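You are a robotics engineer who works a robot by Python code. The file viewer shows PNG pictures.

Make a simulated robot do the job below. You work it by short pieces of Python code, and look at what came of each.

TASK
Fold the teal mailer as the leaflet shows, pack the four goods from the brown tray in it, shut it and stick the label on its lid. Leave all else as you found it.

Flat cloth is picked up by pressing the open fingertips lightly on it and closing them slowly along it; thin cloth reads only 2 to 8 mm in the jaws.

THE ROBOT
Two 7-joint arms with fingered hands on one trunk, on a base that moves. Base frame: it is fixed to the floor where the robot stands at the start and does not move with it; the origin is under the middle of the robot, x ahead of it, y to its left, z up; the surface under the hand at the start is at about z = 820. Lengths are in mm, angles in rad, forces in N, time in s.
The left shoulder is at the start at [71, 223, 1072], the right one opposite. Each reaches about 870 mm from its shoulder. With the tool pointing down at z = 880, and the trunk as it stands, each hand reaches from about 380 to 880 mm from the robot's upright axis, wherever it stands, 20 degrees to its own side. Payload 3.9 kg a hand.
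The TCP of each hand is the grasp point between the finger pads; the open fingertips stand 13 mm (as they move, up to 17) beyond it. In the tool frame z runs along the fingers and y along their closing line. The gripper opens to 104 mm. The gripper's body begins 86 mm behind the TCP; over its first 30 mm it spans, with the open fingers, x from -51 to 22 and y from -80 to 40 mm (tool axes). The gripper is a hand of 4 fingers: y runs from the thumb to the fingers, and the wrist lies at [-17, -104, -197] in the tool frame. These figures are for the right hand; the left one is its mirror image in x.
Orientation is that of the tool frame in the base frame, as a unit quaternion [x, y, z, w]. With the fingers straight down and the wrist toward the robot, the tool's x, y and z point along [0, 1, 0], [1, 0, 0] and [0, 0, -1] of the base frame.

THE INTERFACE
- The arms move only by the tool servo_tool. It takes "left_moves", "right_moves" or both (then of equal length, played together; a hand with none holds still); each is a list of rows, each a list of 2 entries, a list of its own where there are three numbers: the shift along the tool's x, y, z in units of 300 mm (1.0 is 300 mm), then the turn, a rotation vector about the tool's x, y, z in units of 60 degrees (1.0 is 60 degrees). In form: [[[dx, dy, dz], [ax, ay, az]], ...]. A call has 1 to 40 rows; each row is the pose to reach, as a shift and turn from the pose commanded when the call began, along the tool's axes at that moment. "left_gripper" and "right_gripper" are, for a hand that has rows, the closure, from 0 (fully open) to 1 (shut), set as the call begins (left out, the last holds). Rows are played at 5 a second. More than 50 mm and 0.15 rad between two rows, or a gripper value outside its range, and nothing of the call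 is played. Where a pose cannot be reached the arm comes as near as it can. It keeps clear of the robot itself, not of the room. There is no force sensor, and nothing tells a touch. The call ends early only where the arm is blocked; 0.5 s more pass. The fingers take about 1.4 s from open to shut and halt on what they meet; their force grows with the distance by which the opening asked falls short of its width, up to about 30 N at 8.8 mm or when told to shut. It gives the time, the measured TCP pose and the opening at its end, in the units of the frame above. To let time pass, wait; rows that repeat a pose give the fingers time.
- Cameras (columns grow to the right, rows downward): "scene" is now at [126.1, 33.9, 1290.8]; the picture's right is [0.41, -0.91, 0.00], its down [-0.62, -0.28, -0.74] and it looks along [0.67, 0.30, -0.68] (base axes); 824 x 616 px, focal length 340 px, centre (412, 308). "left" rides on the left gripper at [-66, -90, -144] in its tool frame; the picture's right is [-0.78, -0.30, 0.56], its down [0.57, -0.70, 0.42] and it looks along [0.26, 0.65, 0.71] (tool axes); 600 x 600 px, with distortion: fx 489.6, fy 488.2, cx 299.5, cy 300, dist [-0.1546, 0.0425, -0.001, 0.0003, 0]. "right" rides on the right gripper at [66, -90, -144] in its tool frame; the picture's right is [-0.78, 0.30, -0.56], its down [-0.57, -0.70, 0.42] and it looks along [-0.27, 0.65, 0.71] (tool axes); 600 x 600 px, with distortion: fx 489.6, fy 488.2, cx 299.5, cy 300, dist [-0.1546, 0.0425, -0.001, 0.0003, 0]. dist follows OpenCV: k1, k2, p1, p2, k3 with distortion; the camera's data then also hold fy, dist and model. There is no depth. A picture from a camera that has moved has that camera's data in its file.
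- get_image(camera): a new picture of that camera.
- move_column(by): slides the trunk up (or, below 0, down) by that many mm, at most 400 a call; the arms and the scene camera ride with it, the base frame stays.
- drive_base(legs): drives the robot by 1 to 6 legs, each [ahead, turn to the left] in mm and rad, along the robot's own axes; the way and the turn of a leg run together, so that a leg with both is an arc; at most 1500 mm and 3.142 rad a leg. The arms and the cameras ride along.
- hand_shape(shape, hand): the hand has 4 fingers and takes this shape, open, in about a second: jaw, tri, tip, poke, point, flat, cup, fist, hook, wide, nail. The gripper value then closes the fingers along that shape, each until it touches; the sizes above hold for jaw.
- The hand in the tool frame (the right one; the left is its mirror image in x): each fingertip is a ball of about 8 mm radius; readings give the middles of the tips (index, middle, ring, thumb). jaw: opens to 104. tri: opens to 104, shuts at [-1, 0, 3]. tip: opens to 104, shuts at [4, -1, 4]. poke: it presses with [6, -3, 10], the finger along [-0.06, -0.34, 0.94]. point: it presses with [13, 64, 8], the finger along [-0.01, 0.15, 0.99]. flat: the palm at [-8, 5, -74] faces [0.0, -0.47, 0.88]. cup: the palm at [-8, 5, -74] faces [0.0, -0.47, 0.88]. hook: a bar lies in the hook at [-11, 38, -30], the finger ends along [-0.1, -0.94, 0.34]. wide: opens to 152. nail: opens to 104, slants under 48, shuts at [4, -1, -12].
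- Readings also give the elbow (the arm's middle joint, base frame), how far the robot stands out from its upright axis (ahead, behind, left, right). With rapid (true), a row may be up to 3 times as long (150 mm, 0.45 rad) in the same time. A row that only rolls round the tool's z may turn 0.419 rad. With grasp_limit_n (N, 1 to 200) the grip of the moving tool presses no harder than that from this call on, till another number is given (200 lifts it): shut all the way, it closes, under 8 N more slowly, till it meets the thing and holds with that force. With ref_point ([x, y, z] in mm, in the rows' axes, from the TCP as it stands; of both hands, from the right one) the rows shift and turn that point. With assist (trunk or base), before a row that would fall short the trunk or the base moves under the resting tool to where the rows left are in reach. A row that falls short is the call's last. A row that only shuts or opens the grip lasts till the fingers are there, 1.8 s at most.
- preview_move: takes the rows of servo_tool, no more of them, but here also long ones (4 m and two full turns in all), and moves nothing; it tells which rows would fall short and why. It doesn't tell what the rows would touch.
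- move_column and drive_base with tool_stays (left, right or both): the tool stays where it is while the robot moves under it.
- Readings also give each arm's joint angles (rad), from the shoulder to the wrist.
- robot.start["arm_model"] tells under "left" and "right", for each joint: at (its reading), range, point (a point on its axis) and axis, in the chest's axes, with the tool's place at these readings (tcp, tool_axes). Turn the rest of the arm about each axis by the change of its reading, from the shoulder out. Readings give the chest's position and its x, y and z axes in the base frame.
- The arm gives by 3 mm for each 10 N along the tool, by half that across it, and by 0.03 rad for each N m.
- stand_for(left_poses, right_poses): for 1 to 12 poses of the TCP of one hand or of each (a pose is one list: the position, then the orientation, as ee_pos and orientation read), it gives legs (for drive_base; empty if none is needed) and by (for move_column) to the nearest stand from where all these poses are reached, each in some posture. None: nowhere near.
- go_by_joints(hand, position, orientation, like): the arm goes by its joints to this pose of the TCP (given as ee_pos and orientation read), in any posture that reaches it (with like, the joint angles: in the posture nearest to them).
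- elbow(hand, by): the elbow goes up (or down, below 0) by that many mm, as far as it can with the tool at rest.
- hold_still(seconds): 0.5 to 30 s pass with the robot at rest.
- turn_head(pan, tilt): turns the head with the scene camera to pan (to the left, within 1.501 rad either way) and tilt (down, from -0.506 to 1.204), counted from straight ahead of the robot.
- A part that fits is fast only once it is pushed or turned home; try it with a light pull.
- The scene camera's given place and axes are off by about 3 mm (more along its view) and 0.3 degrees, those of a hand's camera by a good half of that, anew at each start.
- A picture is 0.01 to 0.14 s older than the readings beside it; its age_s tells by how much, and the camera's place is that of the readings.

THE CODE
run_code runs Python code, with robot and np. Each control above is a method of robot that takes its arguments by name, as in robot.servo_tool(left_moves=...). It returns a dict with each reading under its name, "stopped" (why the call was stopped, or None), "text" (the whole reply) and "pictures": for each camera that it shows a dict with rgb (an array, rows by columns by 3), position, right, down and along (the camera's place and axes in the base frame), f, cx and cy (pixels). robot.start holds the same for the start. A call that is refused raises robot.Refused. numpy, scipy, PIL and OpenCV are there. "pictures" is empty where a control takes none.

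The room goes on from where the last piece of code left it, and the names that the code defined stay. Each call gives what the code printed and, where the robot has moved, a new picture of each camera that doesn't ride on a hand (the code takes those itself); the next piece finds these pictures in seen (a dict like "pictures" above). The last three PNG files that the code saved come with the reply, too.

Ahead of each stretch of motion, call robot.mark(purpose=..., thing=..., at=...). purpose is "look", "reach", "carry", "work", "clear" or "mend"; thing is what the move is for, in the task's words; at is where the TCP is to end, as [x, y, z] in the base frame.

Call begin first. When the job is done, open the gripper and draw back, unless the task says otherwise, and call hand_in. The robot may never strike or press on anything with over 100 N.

Request:
begin()

```text
The code runs in /workdir/runs/start0.
clock: 0.0
left_ee_pos: [444.5, 412.9, 1000.9]
left_orientation: [0.707, 0.707, 0.0, 0.001]
left_grip_width: 103.8
left_shape: jaw
left_fingertips: [[-11.8, 58.7, 2.8], [11.5, 59.6, 3.5], [34.8, 60.4, 0.1], [0.3, -60.5, 1.2]]
left_joint angles: [0.049, 1.03, 0.579, 2.314, 1.173, -1.801, 0.401]
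left_elbow: [105.9, 478.5, 940.6]
right_ee_pos: [505.9, 14.8, 988.7]
right_orientation: [0.707, 0.707, 0.0, 0.0]
right_grip_width: 103.6
right_shape: jaw
right_fingertips: [[11.7, 59.0, 4.1], [-10.9, 59.7, 4.4], [-34.7, 58.9, 0.4], [-0.5, -60.3, 0.7]]
right_joint angles: [1.546, 0.852, -1.025, 1.855, -1.988, 1.627, -1.871]
right_elbow: [348.1, -337.1, 1139.6]
trunk travel left (down, up): [-525.0, 415.0]
robot x, y, heading: [-2.6, 1.4, 0.003]
stands out: [582.0, 235.0, 555.0, 403.0]
chest position: [0.3, -0.6, 1072.4]
chest axes: [[1.0, 0.0, -0.0002], [0.0, 1.0, -0.0001], [0.0002, 0.0001, 1.0]]
head pan, tilt: [0.419, 0.744]
at 0 s; pictures: scene
```

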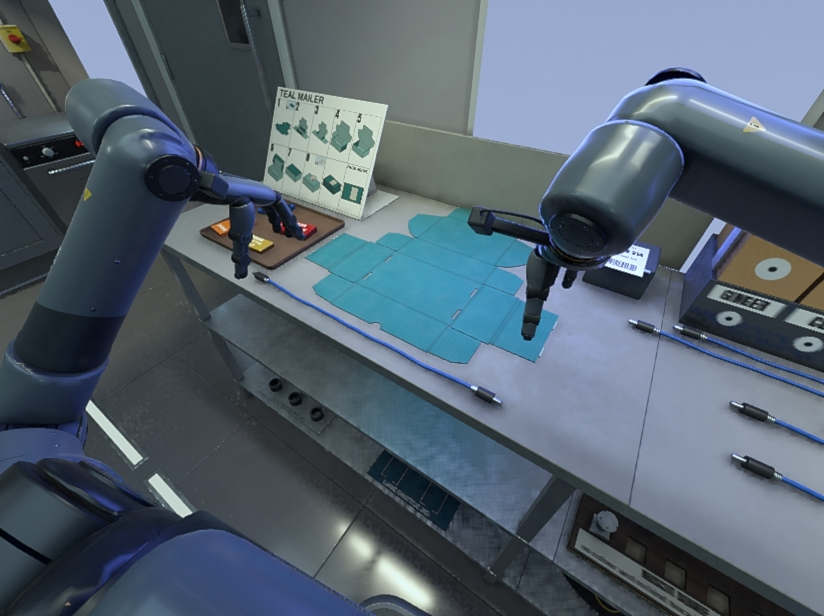

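```python
import numpy as np, cv2
from PIL import Image
print(robot.start.keys())
for k,v in robot.start.items():
    if k not in('pictures','text'): print(k, v)
P={}
for c in ['scene','left','right']:
    r=robot.get_image(camera=c)
    p=r['pictures'][c]; P[c]=p
    print(c,{k:v for k,v in p.items() if k!='rgb'})
    Image.fromarray(p['rgb']).save(f'{c}0.png')
```

```text
dict_keys(['stopped', 'text', 'clock', 'left_ee_pos', 'left_orientation', 'left_grip_width', 'left_shape', 'left_fingertips', 'left_joint angles', 'left_elbow', 'right_ee_pos', 'right_orientation', 'right_grip_width', 'right_shape', 'right_fingertips', 'right_joint angles', 'right_elbow', 'trunk travel left (down, up)', 'robot x, y, heading', 'stands out', 'chest position', 'chest axes', 'head pan, tilt', 'pictures', 'arm_model'])
stopped None
clock 0.0
left_ee_pos [444.5, 412.9, 1000.9]
left_orientation [0.707, 0.707, 0.0, 0.001]
left_grip_width 103.8
left_shape jaw
left_fingertips [[-11.8, 58.7, 2.8], [11.5, 59.6, 3.5], [34.8, 60.4, 0.1], [0.3, -60.5, 1.2]]
left_joint angles [0.049, 1.03, 0.579, 2.314, 1.173, -1.801, 0.401]
left_elbow [105.9, 478.5, 940.6]
right_ee_pos [505.9, 14.8, 988.7]
right_orientation [0.707, 0.707, 0.0, 0.0]
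right_grip_width 103.6
right_shape jaw
right_fingertips [[11.7, 59.0, 4.1], [-10.9, 59.7, 4.4], [-34.7, 58.9, 0.4], [-0.5, -60.3, 0.7]]
right_joint angles [1.546, 0.852, -1.025, 1.855, -1.988, 1.627, -1.871]
right_elbow [348.1, -337.1, 1139.6]
trunk travel left (down, up) [-525.0, 415.0]
robot x, y, heading [-2.6, 1.4, 0.003]
stands out [582.0, 235.0, 555.0, 403.0]
chest position [0.3, -0.6, 1072.4]
chest axes [[1.0, 0.0, -0.0002], [0.0, 1.0, -0.0001], [0.0002, 0.0001, 1.0]]
head pan, tilt [0.419, 0.744]
arm_model {'left': {'at': [0.04922, 1.02922, 0.57875, 2.31413, 1.17234, -1.80205, 0.40212], 'range': [[-1.15192, 2.96706], [-0.40143, 2.56563], [-2.56563, 2.56563], [0.03491, 2.51327], [-2.86234, 2.86234], [-2.00713, 2.00713], [-3.00197, 3.00197]], 'point': [[69.8, 153.4, 0.1], [70.8, 222.9, 0.1], [74.0, 297.2, -44.5], [105.9, 478.7, -133.5], [186.1, 461.3, -55.8], [339.2, 429.6, 126.1], [372.3, 429.6, 82.1]], 'axis': [[0.0, -0.9553, -0.2956], [0.9988, -0.0146, 0.0472], [-0.0368, -0.8567, 0.5145], [0.5739, -0.4396, -0.6909], [-0.5773, 0.3812, -0.7221], [-0.3126, -0.9202, -0.2358], [-0.6019, -0.0001, 0.7985]], 'slides': [False, False, False, False, False, False, False], 'tcp': [443.7, 412.9, -70.5], 'tool_axes': [[0.0001, 1.0, 0.0002], [1.0, -0.0001, 0.0002], [0.0002, 0.0002, -1.0]]}, 'right': {'at': [1.54706, 0.85172, -1.02451, 1.85581, -1.98828, 1.62647, -1.87082], 'range': [[-1.15192, 2.96706], [-0.40143, 2.56563], [-2.56563, 2.56563], [0.03491, 2.51327], [-2.86234, 2.86234], [-2.00713, 2.00713], [-3.00197, 3.00197]], 'point': [[69.8, -153.7, 0.1], [90.4, -217.3, 19.2], [164.2, -261.2, 31.0], [350.3, -338.6, 66.5], [400.5, -242.0, 96.9], [400.3, -2.7, 113.0], [433.4, -2.7, 69.0]], 'axis': [[0.0, -0.9554, 0.2954], [-0.0235, -0.2953, -0.9551], [0.8514, -0.5067, 0.1357],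 [-0.2521, -0.1684, 0.9529], [0.202, 0.9539, 0.222], [-0.7629, 0.2954, -0.5751], [0.602, 0.0001, -0.7985]], 'slides': [False, False, False, False, False, False, False], 'tcp': [504.8, 14.1, -83.6], 'tool_axes': [[-0.0001, 1.0, 0.0], [1.0, 0.0001, 0.0002], [0.0002, 0.0, -1.0]]}}
scene {'position': array([ 126.1,   33.9, 1290.8]), 'right': array([ 4.061e-01, -9.138e-01,  1.000e-04]), 'down': array([-0.6189, -0.275 , -0.7358]), 'along': array([ 0.6724,  0.2988, -0.6772]), 'f': 340.4, 'cx': 412.0, 'cy': 308.0, 'age_s': 0.028}
left {'position': array([ 354.1,  347.2, 1144.5]), 'right': array([-0.2955, -0.7764, -0.5566]), 'down': array([-0.7027,  0.5714, -0.424 ]), 'along': array([ 0.6472,  0.2658, -0.7144]), 'f': 489.6, 'cx': 299.5, 'cy': 300.0, 'fy': 488.2, 'dist': array([-0.1546,  0.0425, -0.001 ,  0.0003,  0.    ]), 'model': 'radial', 'age_s': 0.056}
right {'position': array([ 416.3,   81.3, 1133.4]), 'right': array([ 0.296 , -0.7758,  0.5573]), 'down': array([-0.7017, -0.5725, -0.4242]), 'along': array([ 0.6482, -0.2655, -0.7137]), 'f': 489.6, 'cx': 299.5, 'cy': 300.0, 'fy': 488.2, 'dist': array([-0.1546,  0.0425, -0.001 ,  0.0003,  0.    ]), 'model': 'radial', 'age_s': 0.025}
at 0 s; pictures: scene0.png, left0.png, right0.png
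```

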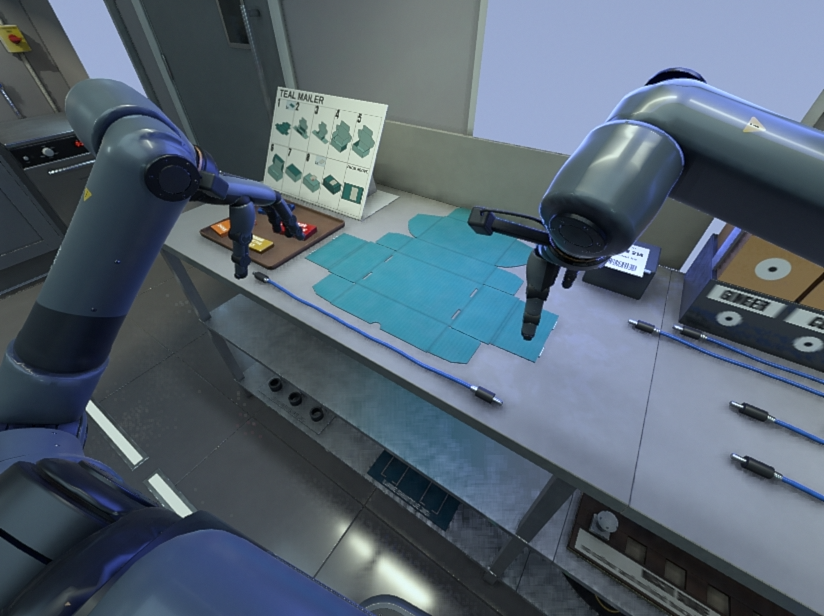

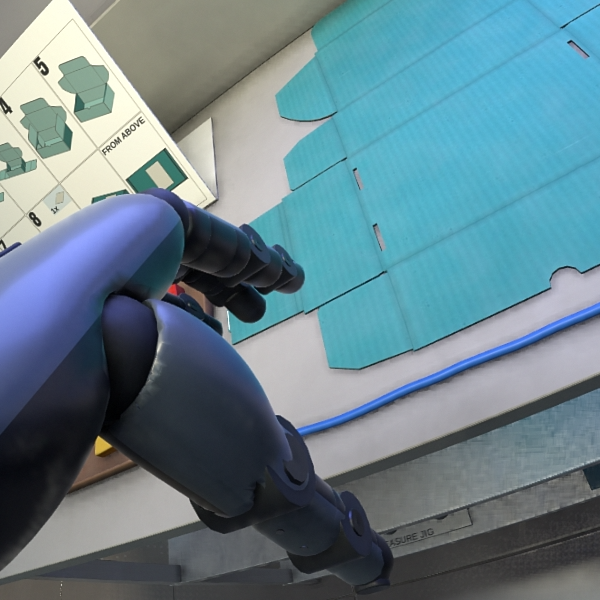

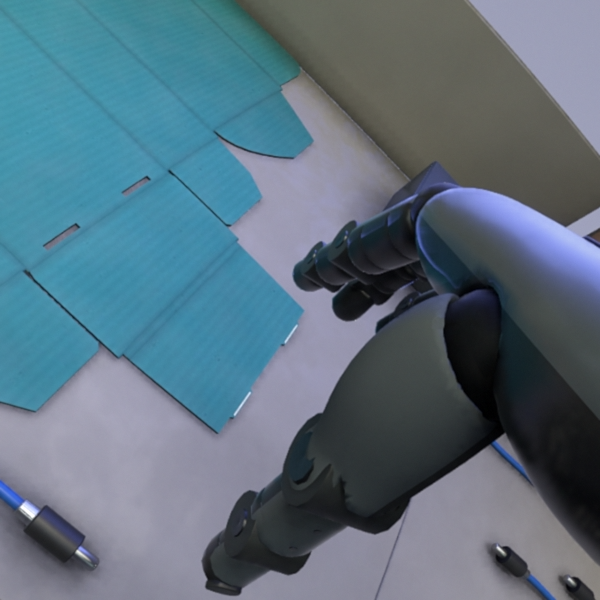

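```python
def up(img,box,s,name):
    im=Image.fromarray(img).crop(box); im=im.resize((im.width*s,im.height*s),Image.LANCZOS); im.save(name)
up(P['scene']['rgb'],(255,75,400,230),7,'a.png')
up(P['left']['rgb'],(0,0,230,270),4,'b.png')
def proj(p,X):
    X=np.asarray(X,float); d=X-p['position']
    x=d@p['right']; y=d@p['down']; z=d@p['along']
    x=x/z;y=y/z
    if 'dist' in p:
        k1,k2,p1,p2,k3=p['dist']; r2=x*x+y*y; f=1+k1*r2+k2*r2*r2+k3*r2**3
        xd=x*f+2*p1*x*y+p2*(r2+2*x*x); yd=y*f+p1*(r2+2*y*y)+2*p2*x*y
        bad=(r2>1.6)|(z<=0)
        u=p['f']*xd+p['cx']; v=p['fy']*yd+p['cy']
    else:
        bad=z<=0
        u=p['f']*x+p['cx']; v=p['f']*y+p['cy']
    u=np.where(bad,-1e4,u);v=np.where(bad,-1e4,v)
    return np.stack([u,v],-1)
def ray(p,u,v):
    if 'dist' in p:
        K=np.array([[p['f'],0,p['cx']],[0,p['fy'],p['cy']],[0,0,1]])
        x,y=cv2.undistortPointsIter(np.array([[[u,v]]],float),K,np.array(p['dist'],float),None,None,(3,100,1e-9))[0,0]
    else: x=(u-p['cx'])/p['f']; y=(v-p['cy'])/p['f']
    d=p['right']*x+p['down']*y+p['along']; return d/np.linalg.norm(d)
def onz(p,u,v,z):
    d=ray(p,u,v); return p['position']+d*(z-p['position'][2])/d[2]
def tri(obs):
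    A=np.zeros((3,3));b=np.zeros(3)
    for p,u,v in obs:
        d=ray(p,u,v); M=np.eye(3)-np.outer(d,d); A+=M;b+=M@p['position']
    X=np.linalg.solve(A,b)
    return X,[np.round(proj(p,X)-[u,v],1) for p,u,v in obs]
def rect(p,z,xr,yr,s=2,name=None,grid=50):
    # picture: up = +x, left = +y
    xs=np.arange(xr[1],xr[0],-1/s); ys=np.arange(yr[1],yr[0],-1/s)
    Y,X=np.meshgrid(ys,xs)
    uv=proj(p,np.stack([X,Y,np.full_like(X,z)],-1)).astype(np.float32)
    im=cv2.remap(p['rgb'],uv[...,0],uv[...,1],cv2.INTER_CUBIC)
    im=np.ascontiguousarray(im)
    if grid:
        for x in range(int(np.ceil(xr[0]/grid))*grid,int(xr[1])+1,grid):
            r=int((xr[1]-x)*s); cv2.line(im,(0,r),(12,r),(255,255,0),1); cv2.putText(im,str(x),(14,r+4),0,0.4,(255,255,0),1)
            for y in range(int(np.ceil(yr[0]/grid))*grid,int(yr[1])+1,grid):
                c=int((yr[1]-y)*s); cv2.drawMarker(im,(c,r),(255,255,0),0,5,1)
        for y in range(int(np.ceil(yr[0]/grid))*grid,int(yr[1])+1,grid):
            c=int((yr[1]-y)*s); cv2.putText(im,str(y),(c-12,12),0,0.4,(255,255,0),1)
    if name: Image.fromarray(im).save(name)
    return im
rect(P['scene'],820,(300,950),(-200,850),1.3,'c.png')
```

```text
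at 0 s; pictures: a.png, b.png, c.png
```

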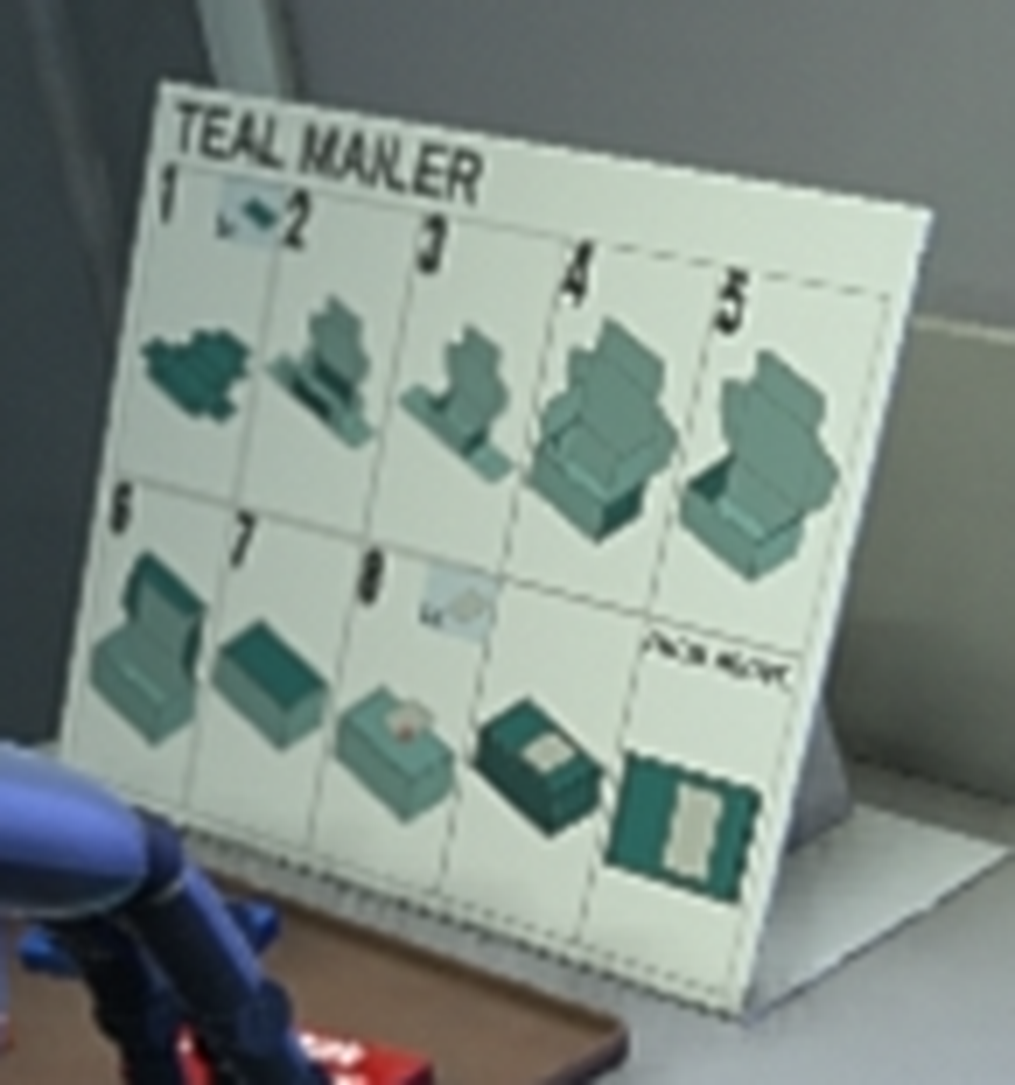

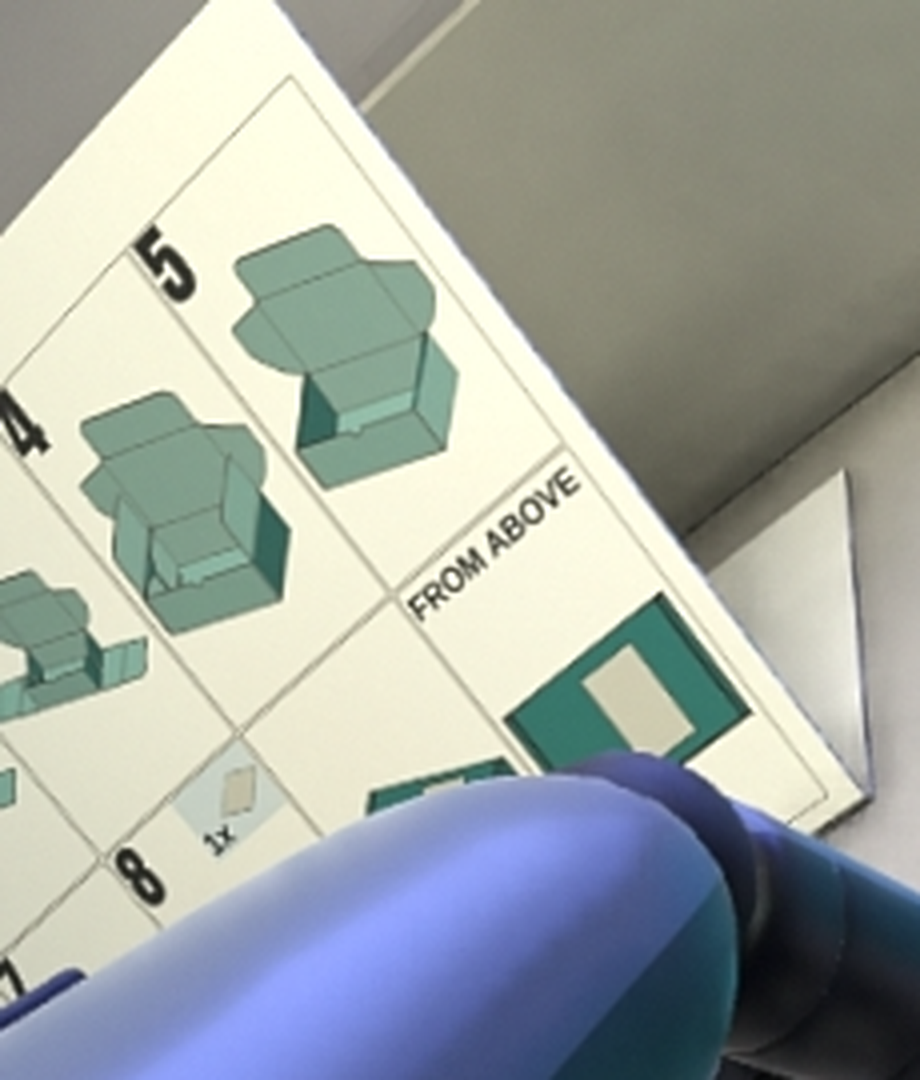

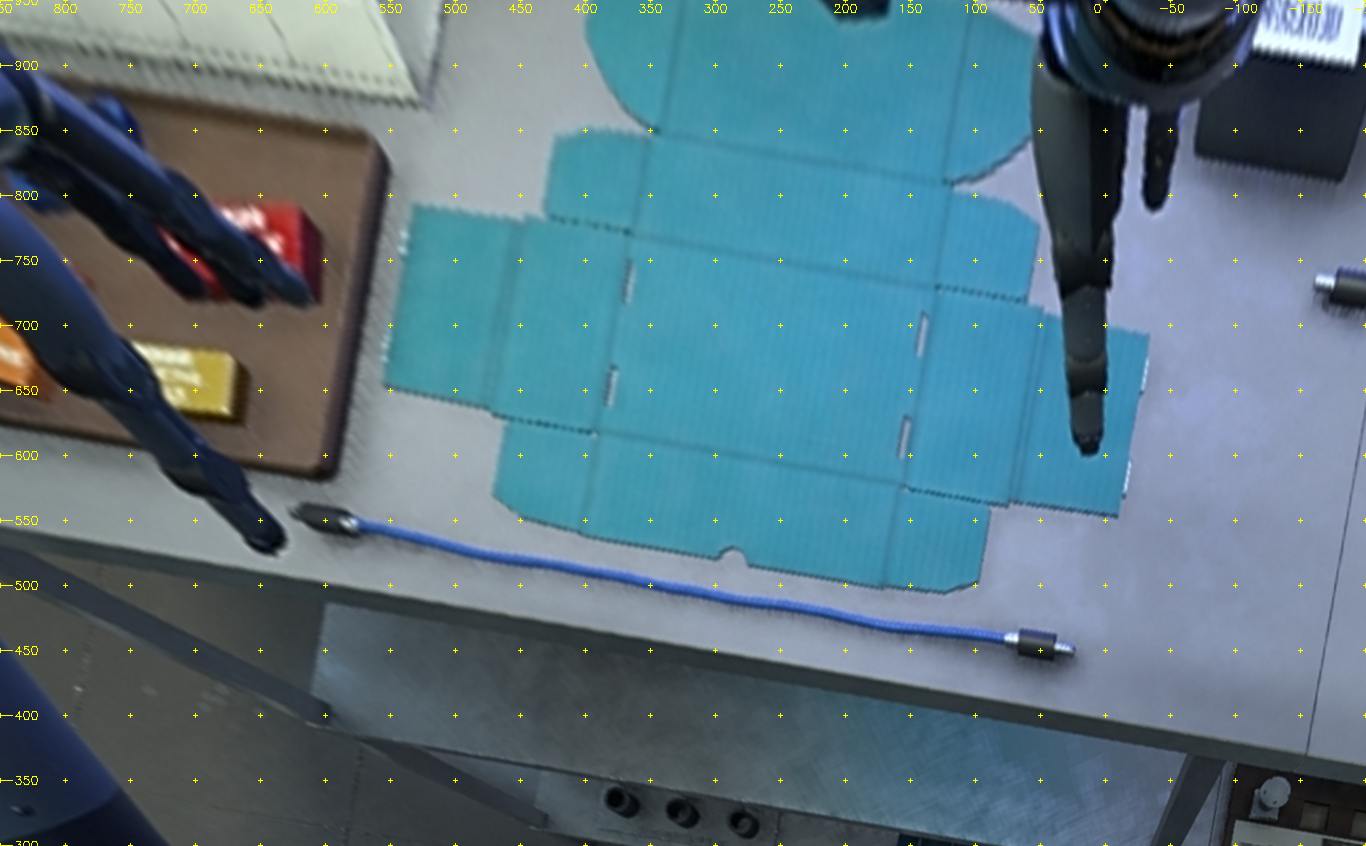

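```python
rect(P['left'],820,(450,1100),(50,650),1.8,'a.png')
rect(P['right'],820,(450,1100),(-150,450),1.8,'b.png')
rect(P['scene'],820,(450,1150),(-250,650),1.5,'c.png')
```

```text
at 0 s; pictures: a.png, b.png, c.png
```

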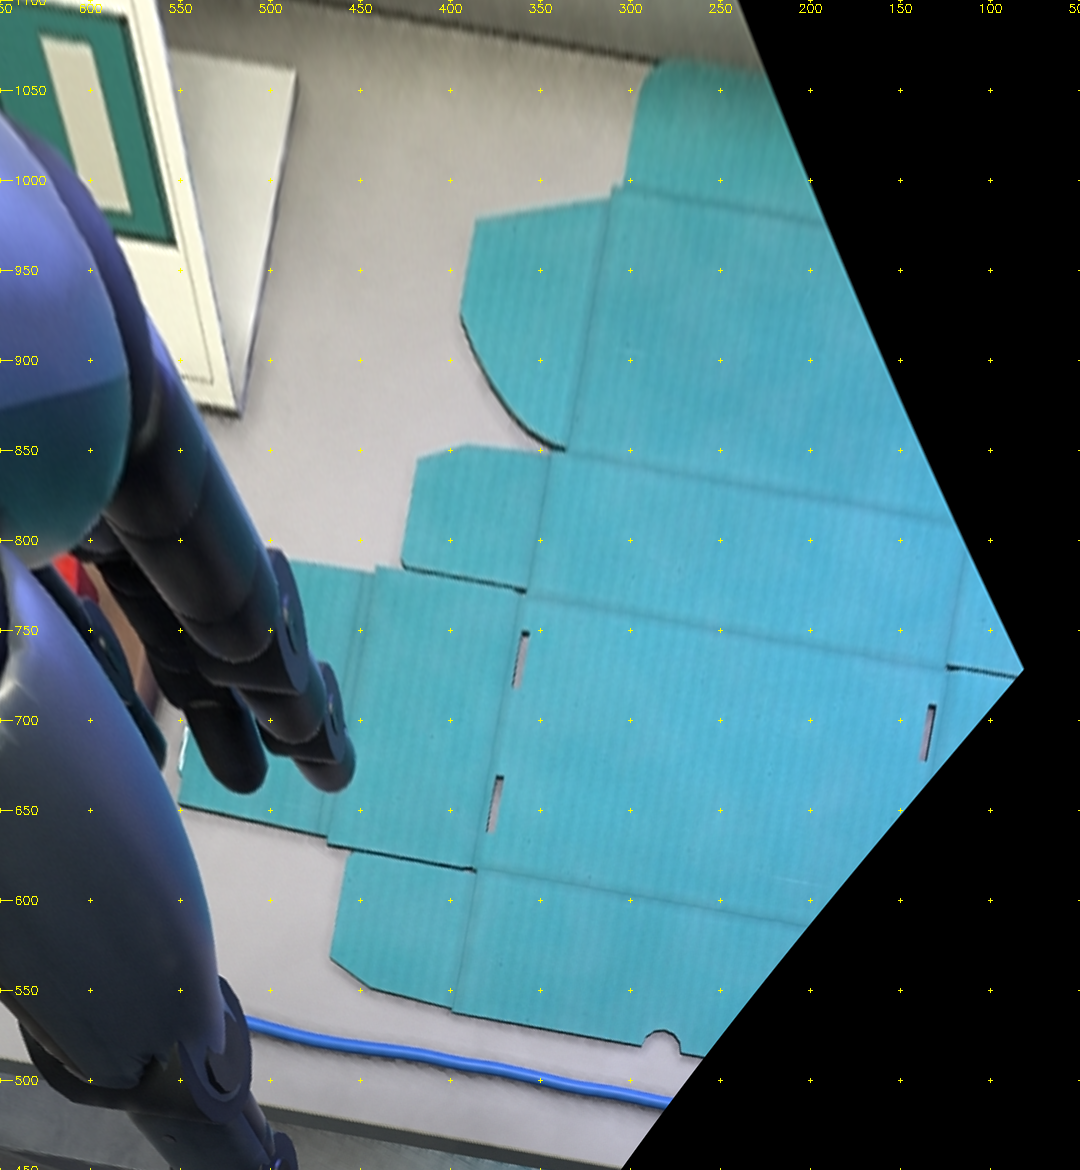

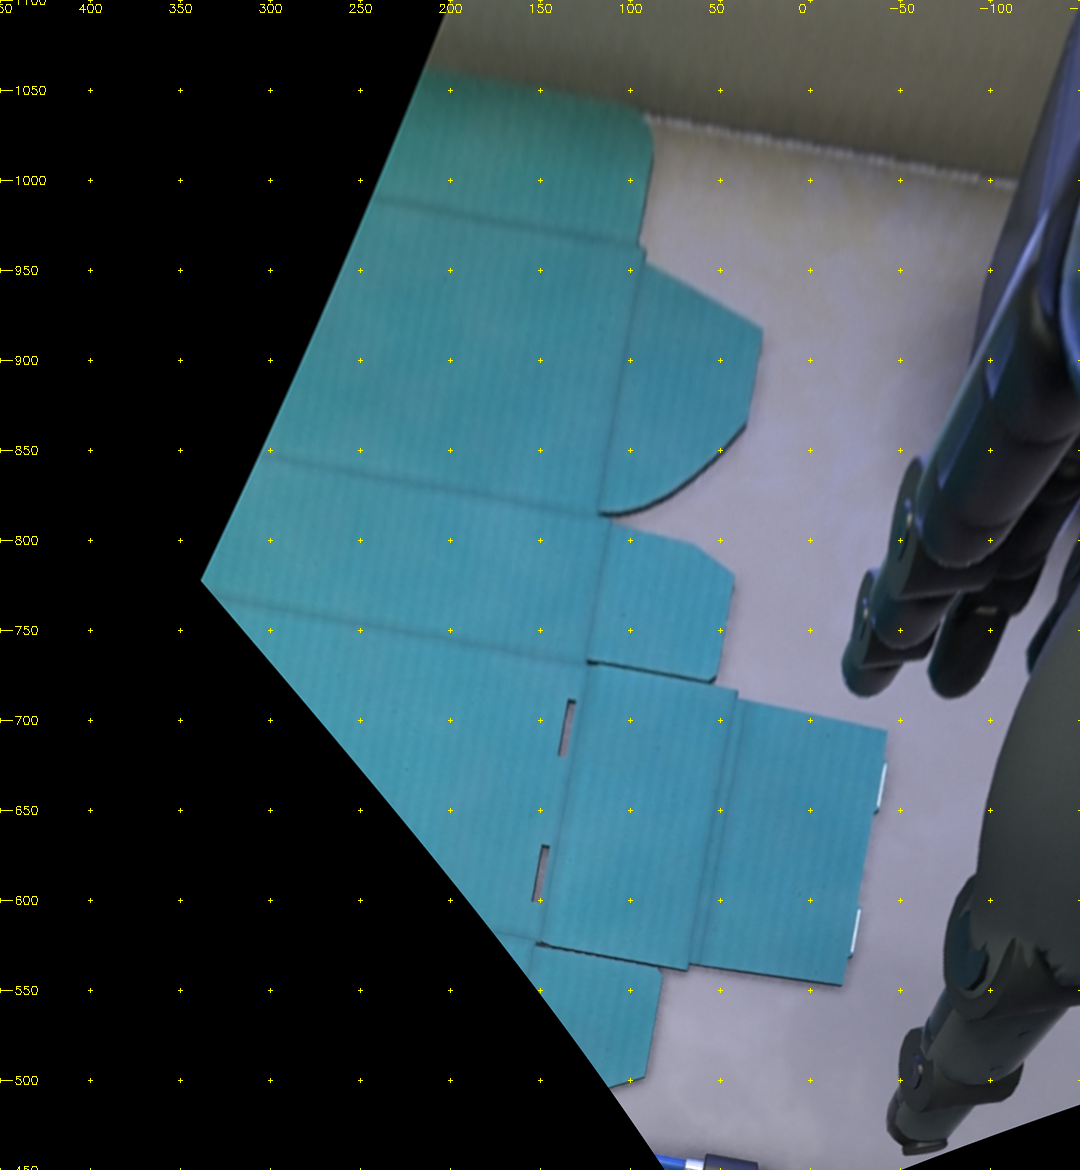

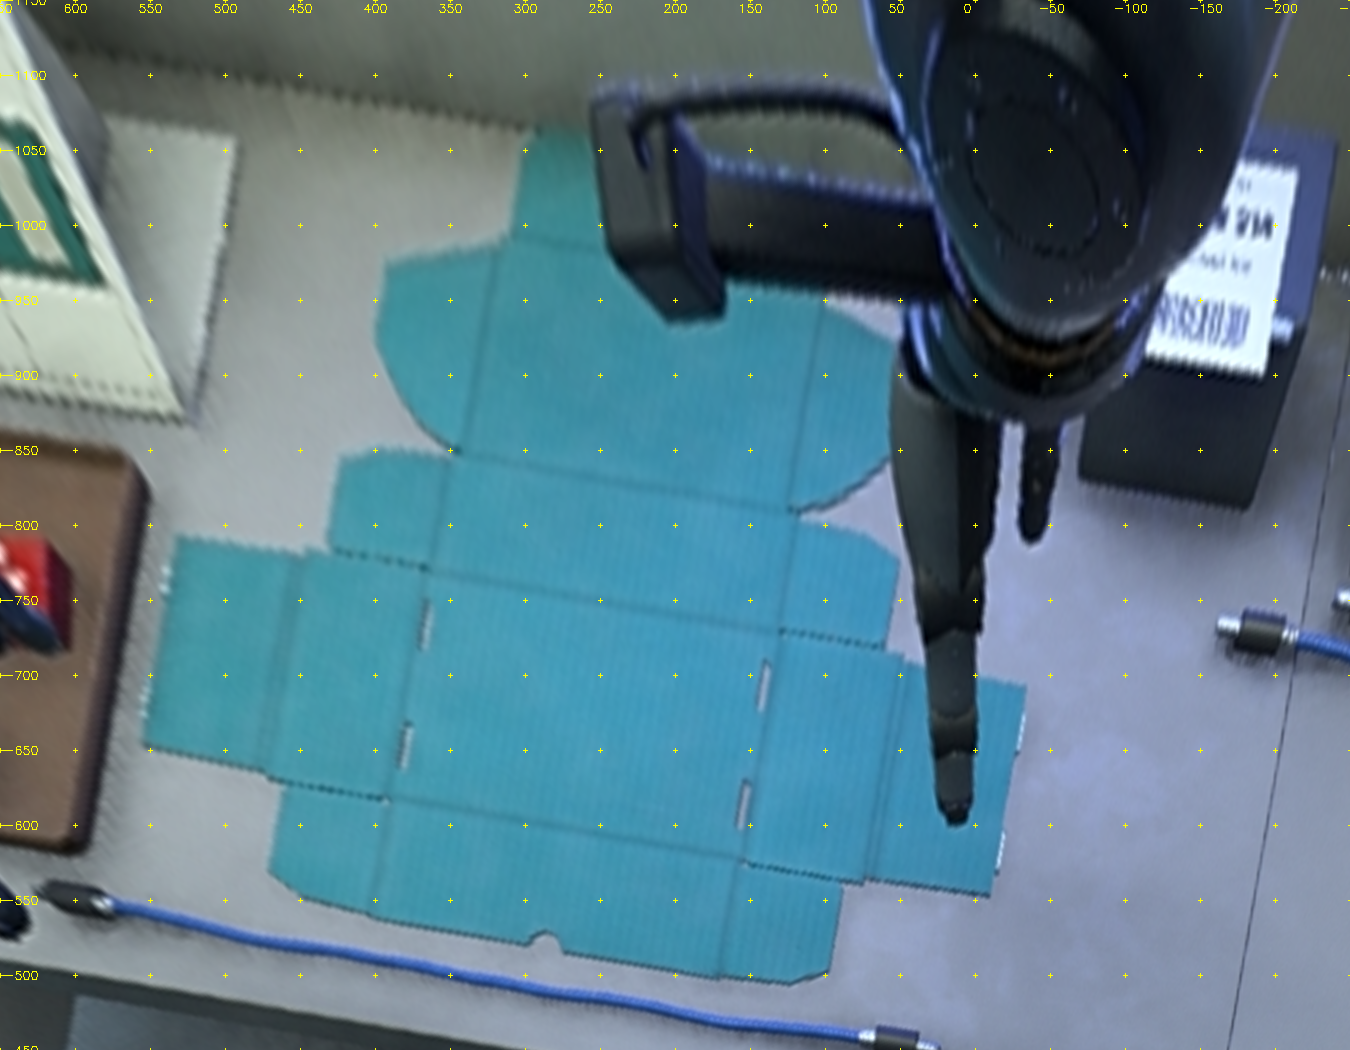

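```python
from scipy.spatial.transform import Rotation as Rot, Slerp
from scipy.optimize import least_squares
AM=robot.start['arm_model']
def fk(side,q,full=False):
    m=AM[side]; R=np.eye(3); t=np.zeros(3); pts=[]; axs=[]
    for i in range(7):
        a=np.array(m['axis'][i]); a=a/np.linalg.norm(a); p=np.array(m['point'][i])
        pts.append(R@p+t); axs.append(R@a)
        Ri=Rot.from_rotvec(a*(q[i]-m['at'][i])).as_matrix()
        t=R@(p-Ri@p)+t; R=R@Ri
    pos=R@np.array(m['tcp'])+t; Rt=R@np.array(m['tool_axes']).T
    return (pos,Rt,np.array(pts),np.array(axs)) if full else (pos,Rt)
for s in ['left','right']:
    print(np.round(fk(s,np.zeros(7),True)[2]), np.round(fk(s,np.zeros(7),True)[3],2), np.round(fk(s,np.zeros(7))[0]), np.round(fk(s,np.zeros(7))[1],2))
up(P['scene']['rgb'],(190,180,360,290),7,'a.png')
up(P['scene']['rgb'],(560,210,700,330),7,'b.png')
up(P['right']['rgb'],(170,200,420,600),3,'c.png')
```

```text
[[  70.  153.    0.]
 [  70.  223.    0.]
 [  70.  223.  -87.]
 [ 100.  223. -289.]
 [  70.  223. -398.]
 [  70.  285. -630.]
 [  70.  285. -685.]] [[ 0.   -0.96 -0.3 ]
 [ 1.   -0.    0.  ]
 [-0.   -0.    1.  ]
 [-0.   -1.   -0.  ]
 [-0.   -0.    1.  ]
 [-0.   -1.   -0.  ]
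 [-0.   -0.    1.  ]] [  35.  268. -850.] [[ 0.   0.8 -0.6]
 [ 1.   0.   0. ]
 [ 0.  -0.6 -0.8]]
[[  70. -154.    0.]
 [  70. -223.    0.]
 [  70. -223.  -87.]
 [ 100. -223. -289.]
 [  70. -223. -398.]
 [  70. -285. -630.]
 [  70. -285. -685.]] [[ 0.   -0.96  0.3 ]
 [-1.   -0.   -0.  ]
 [ 0.    0.   -1.  ]
 [ 0.   -1.   -0.  ]
 [ 0.    0.   -1.  ]
 [ 0.   -1.   -0.  ]
 [ 0.    0.   -1.  ]] [  35. -268. -850.] [[-0.   0.8 -0.6]
 [ 1.   0.   0. ]
 [ 0.  -0.6 -0.8]]
at 0 s; pictures: a.png, b.png, c.png
```

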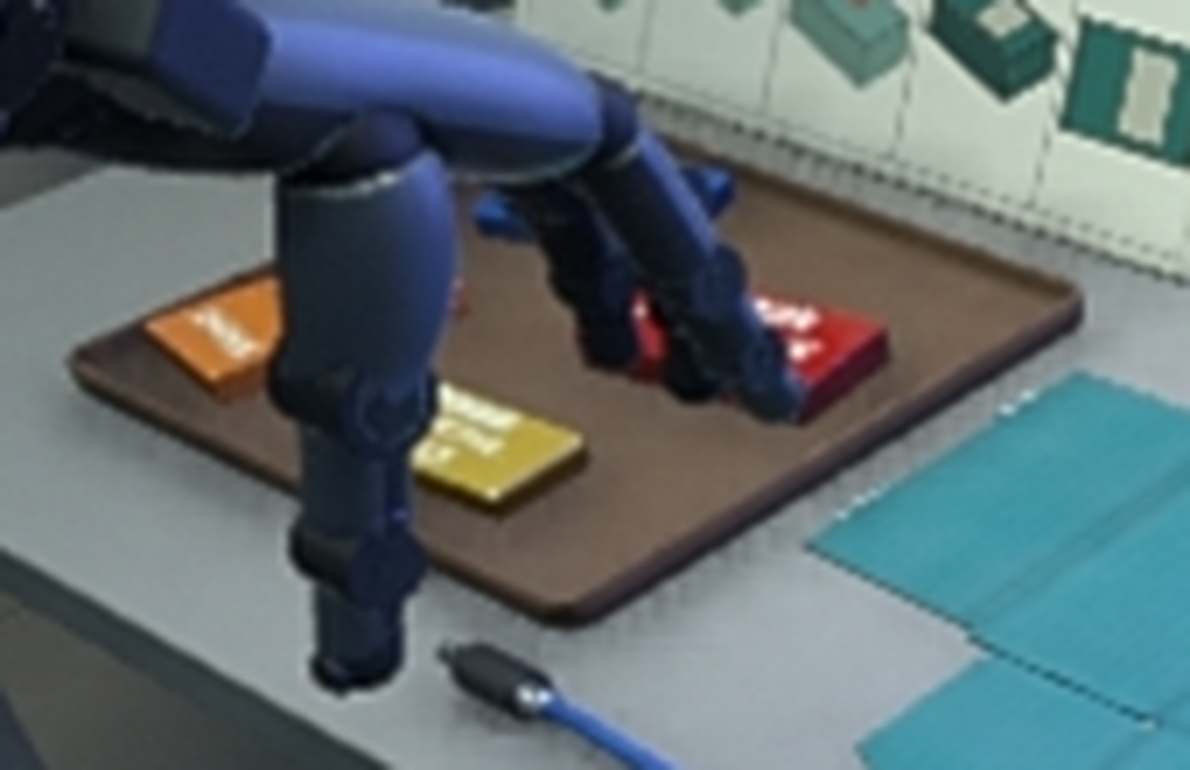

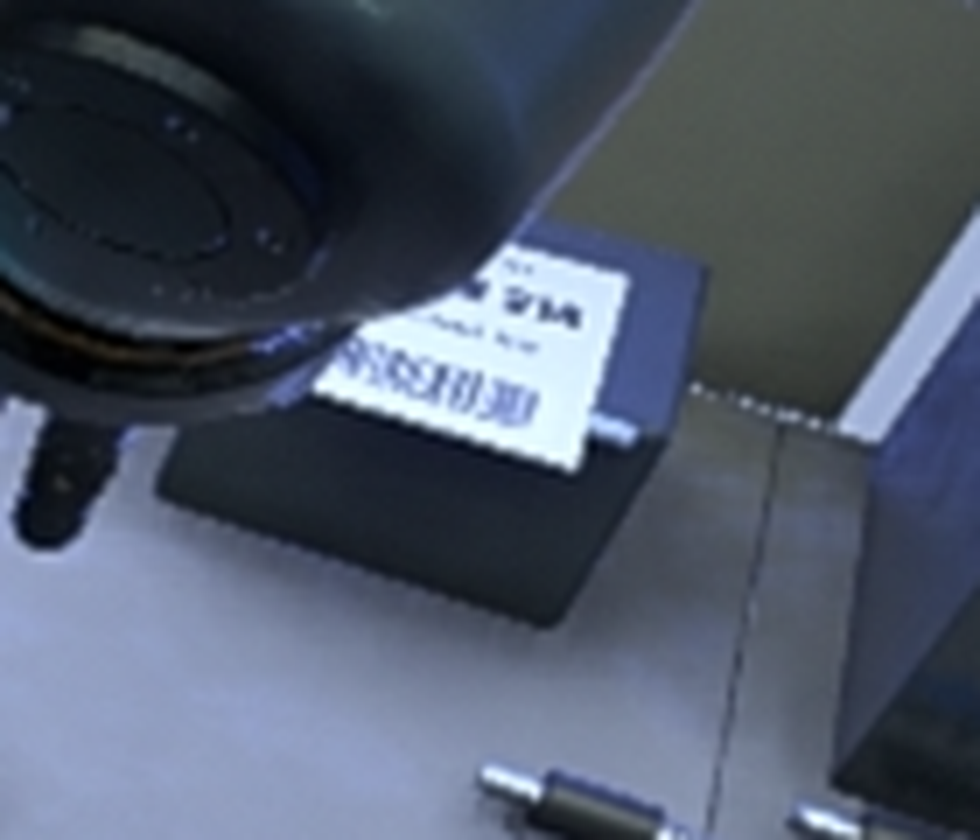

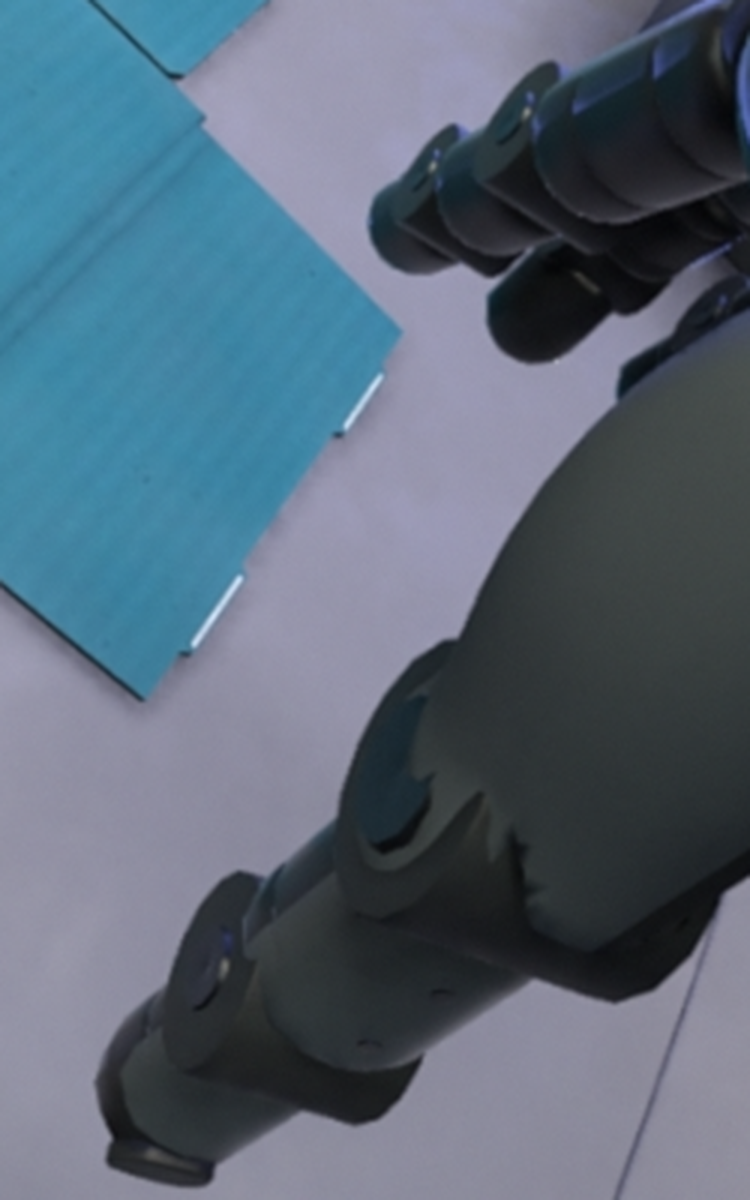

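```python
class Fr:
    def __init__(s,x,y,z,h): s.o=np.array([x,y,z],float); s.h=h; s.R=Rot.from_euler('z',h).as_matrix()
    def w(s,p): return np.asarray(p,float)@s.R.T+s.o
    def l(s,p): return (np.asarray(p,float)-s.o)@s.R
B=Fr(674,255,820,np.radians(-10.2))
def rectB(p,z,xr,yr,s=2,name=None,grid=20,F=None,lab=40):
    F=F or B
    xs=np.arange(xr[1],xr[0],-1/s); ys=np.arange(yr[1],yr[0],-1/s)
    Y,X=np.meshgrid(ys,xs)
    uv=proj(p,F.w(np.stack([X,Y,np.full_like(X,z)],-1))).astype(np.float32)
    im=np.ascontiguousarray(cv2.remap(p['rgb'],uv[...,0],uv[...,1],cv2.INTER_CUBIC))
    if grid:
        for x in range(int(np.ceil(xr[0]/grid))*grid,int(xr[1])+1,grid):
            r=int(round((xr[1]-x)*s))
            if x%lab==0: cv2.putText(im,str(x),(2,r+4),0,0.4,(255,255,0),1)
            for y in range(int(np.ceil(yr[0]/grid))*grid,int(yr[1])+1,grid):
                c=int(round((yr[1]-y)*s)); cv2.drawMarker(im,(c,r),(255,255,0),0,3,1)
        for y in range(int(np.ceil(yr[0]/lab))*lab,int(yr[1])+1,lab):
            c=int((yr[1]-y)*s); cv2.putText(im,str(y),(c-12,12),0,0.4,(255,255,0),1)
    if name: Image.fromarray(im).save(name)
    return im
rectB(P['left'],0,(-200,400),(-140,320),2,'a.png')
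rectB(P['right'],0,(-200,400),(-320,100),2,'b.png')
rectB(P['scene'],0,(-240,400),(-320,320),2,'c.png')
```

```text
at 0 s; pictures: a.png, b.png, c.png
```

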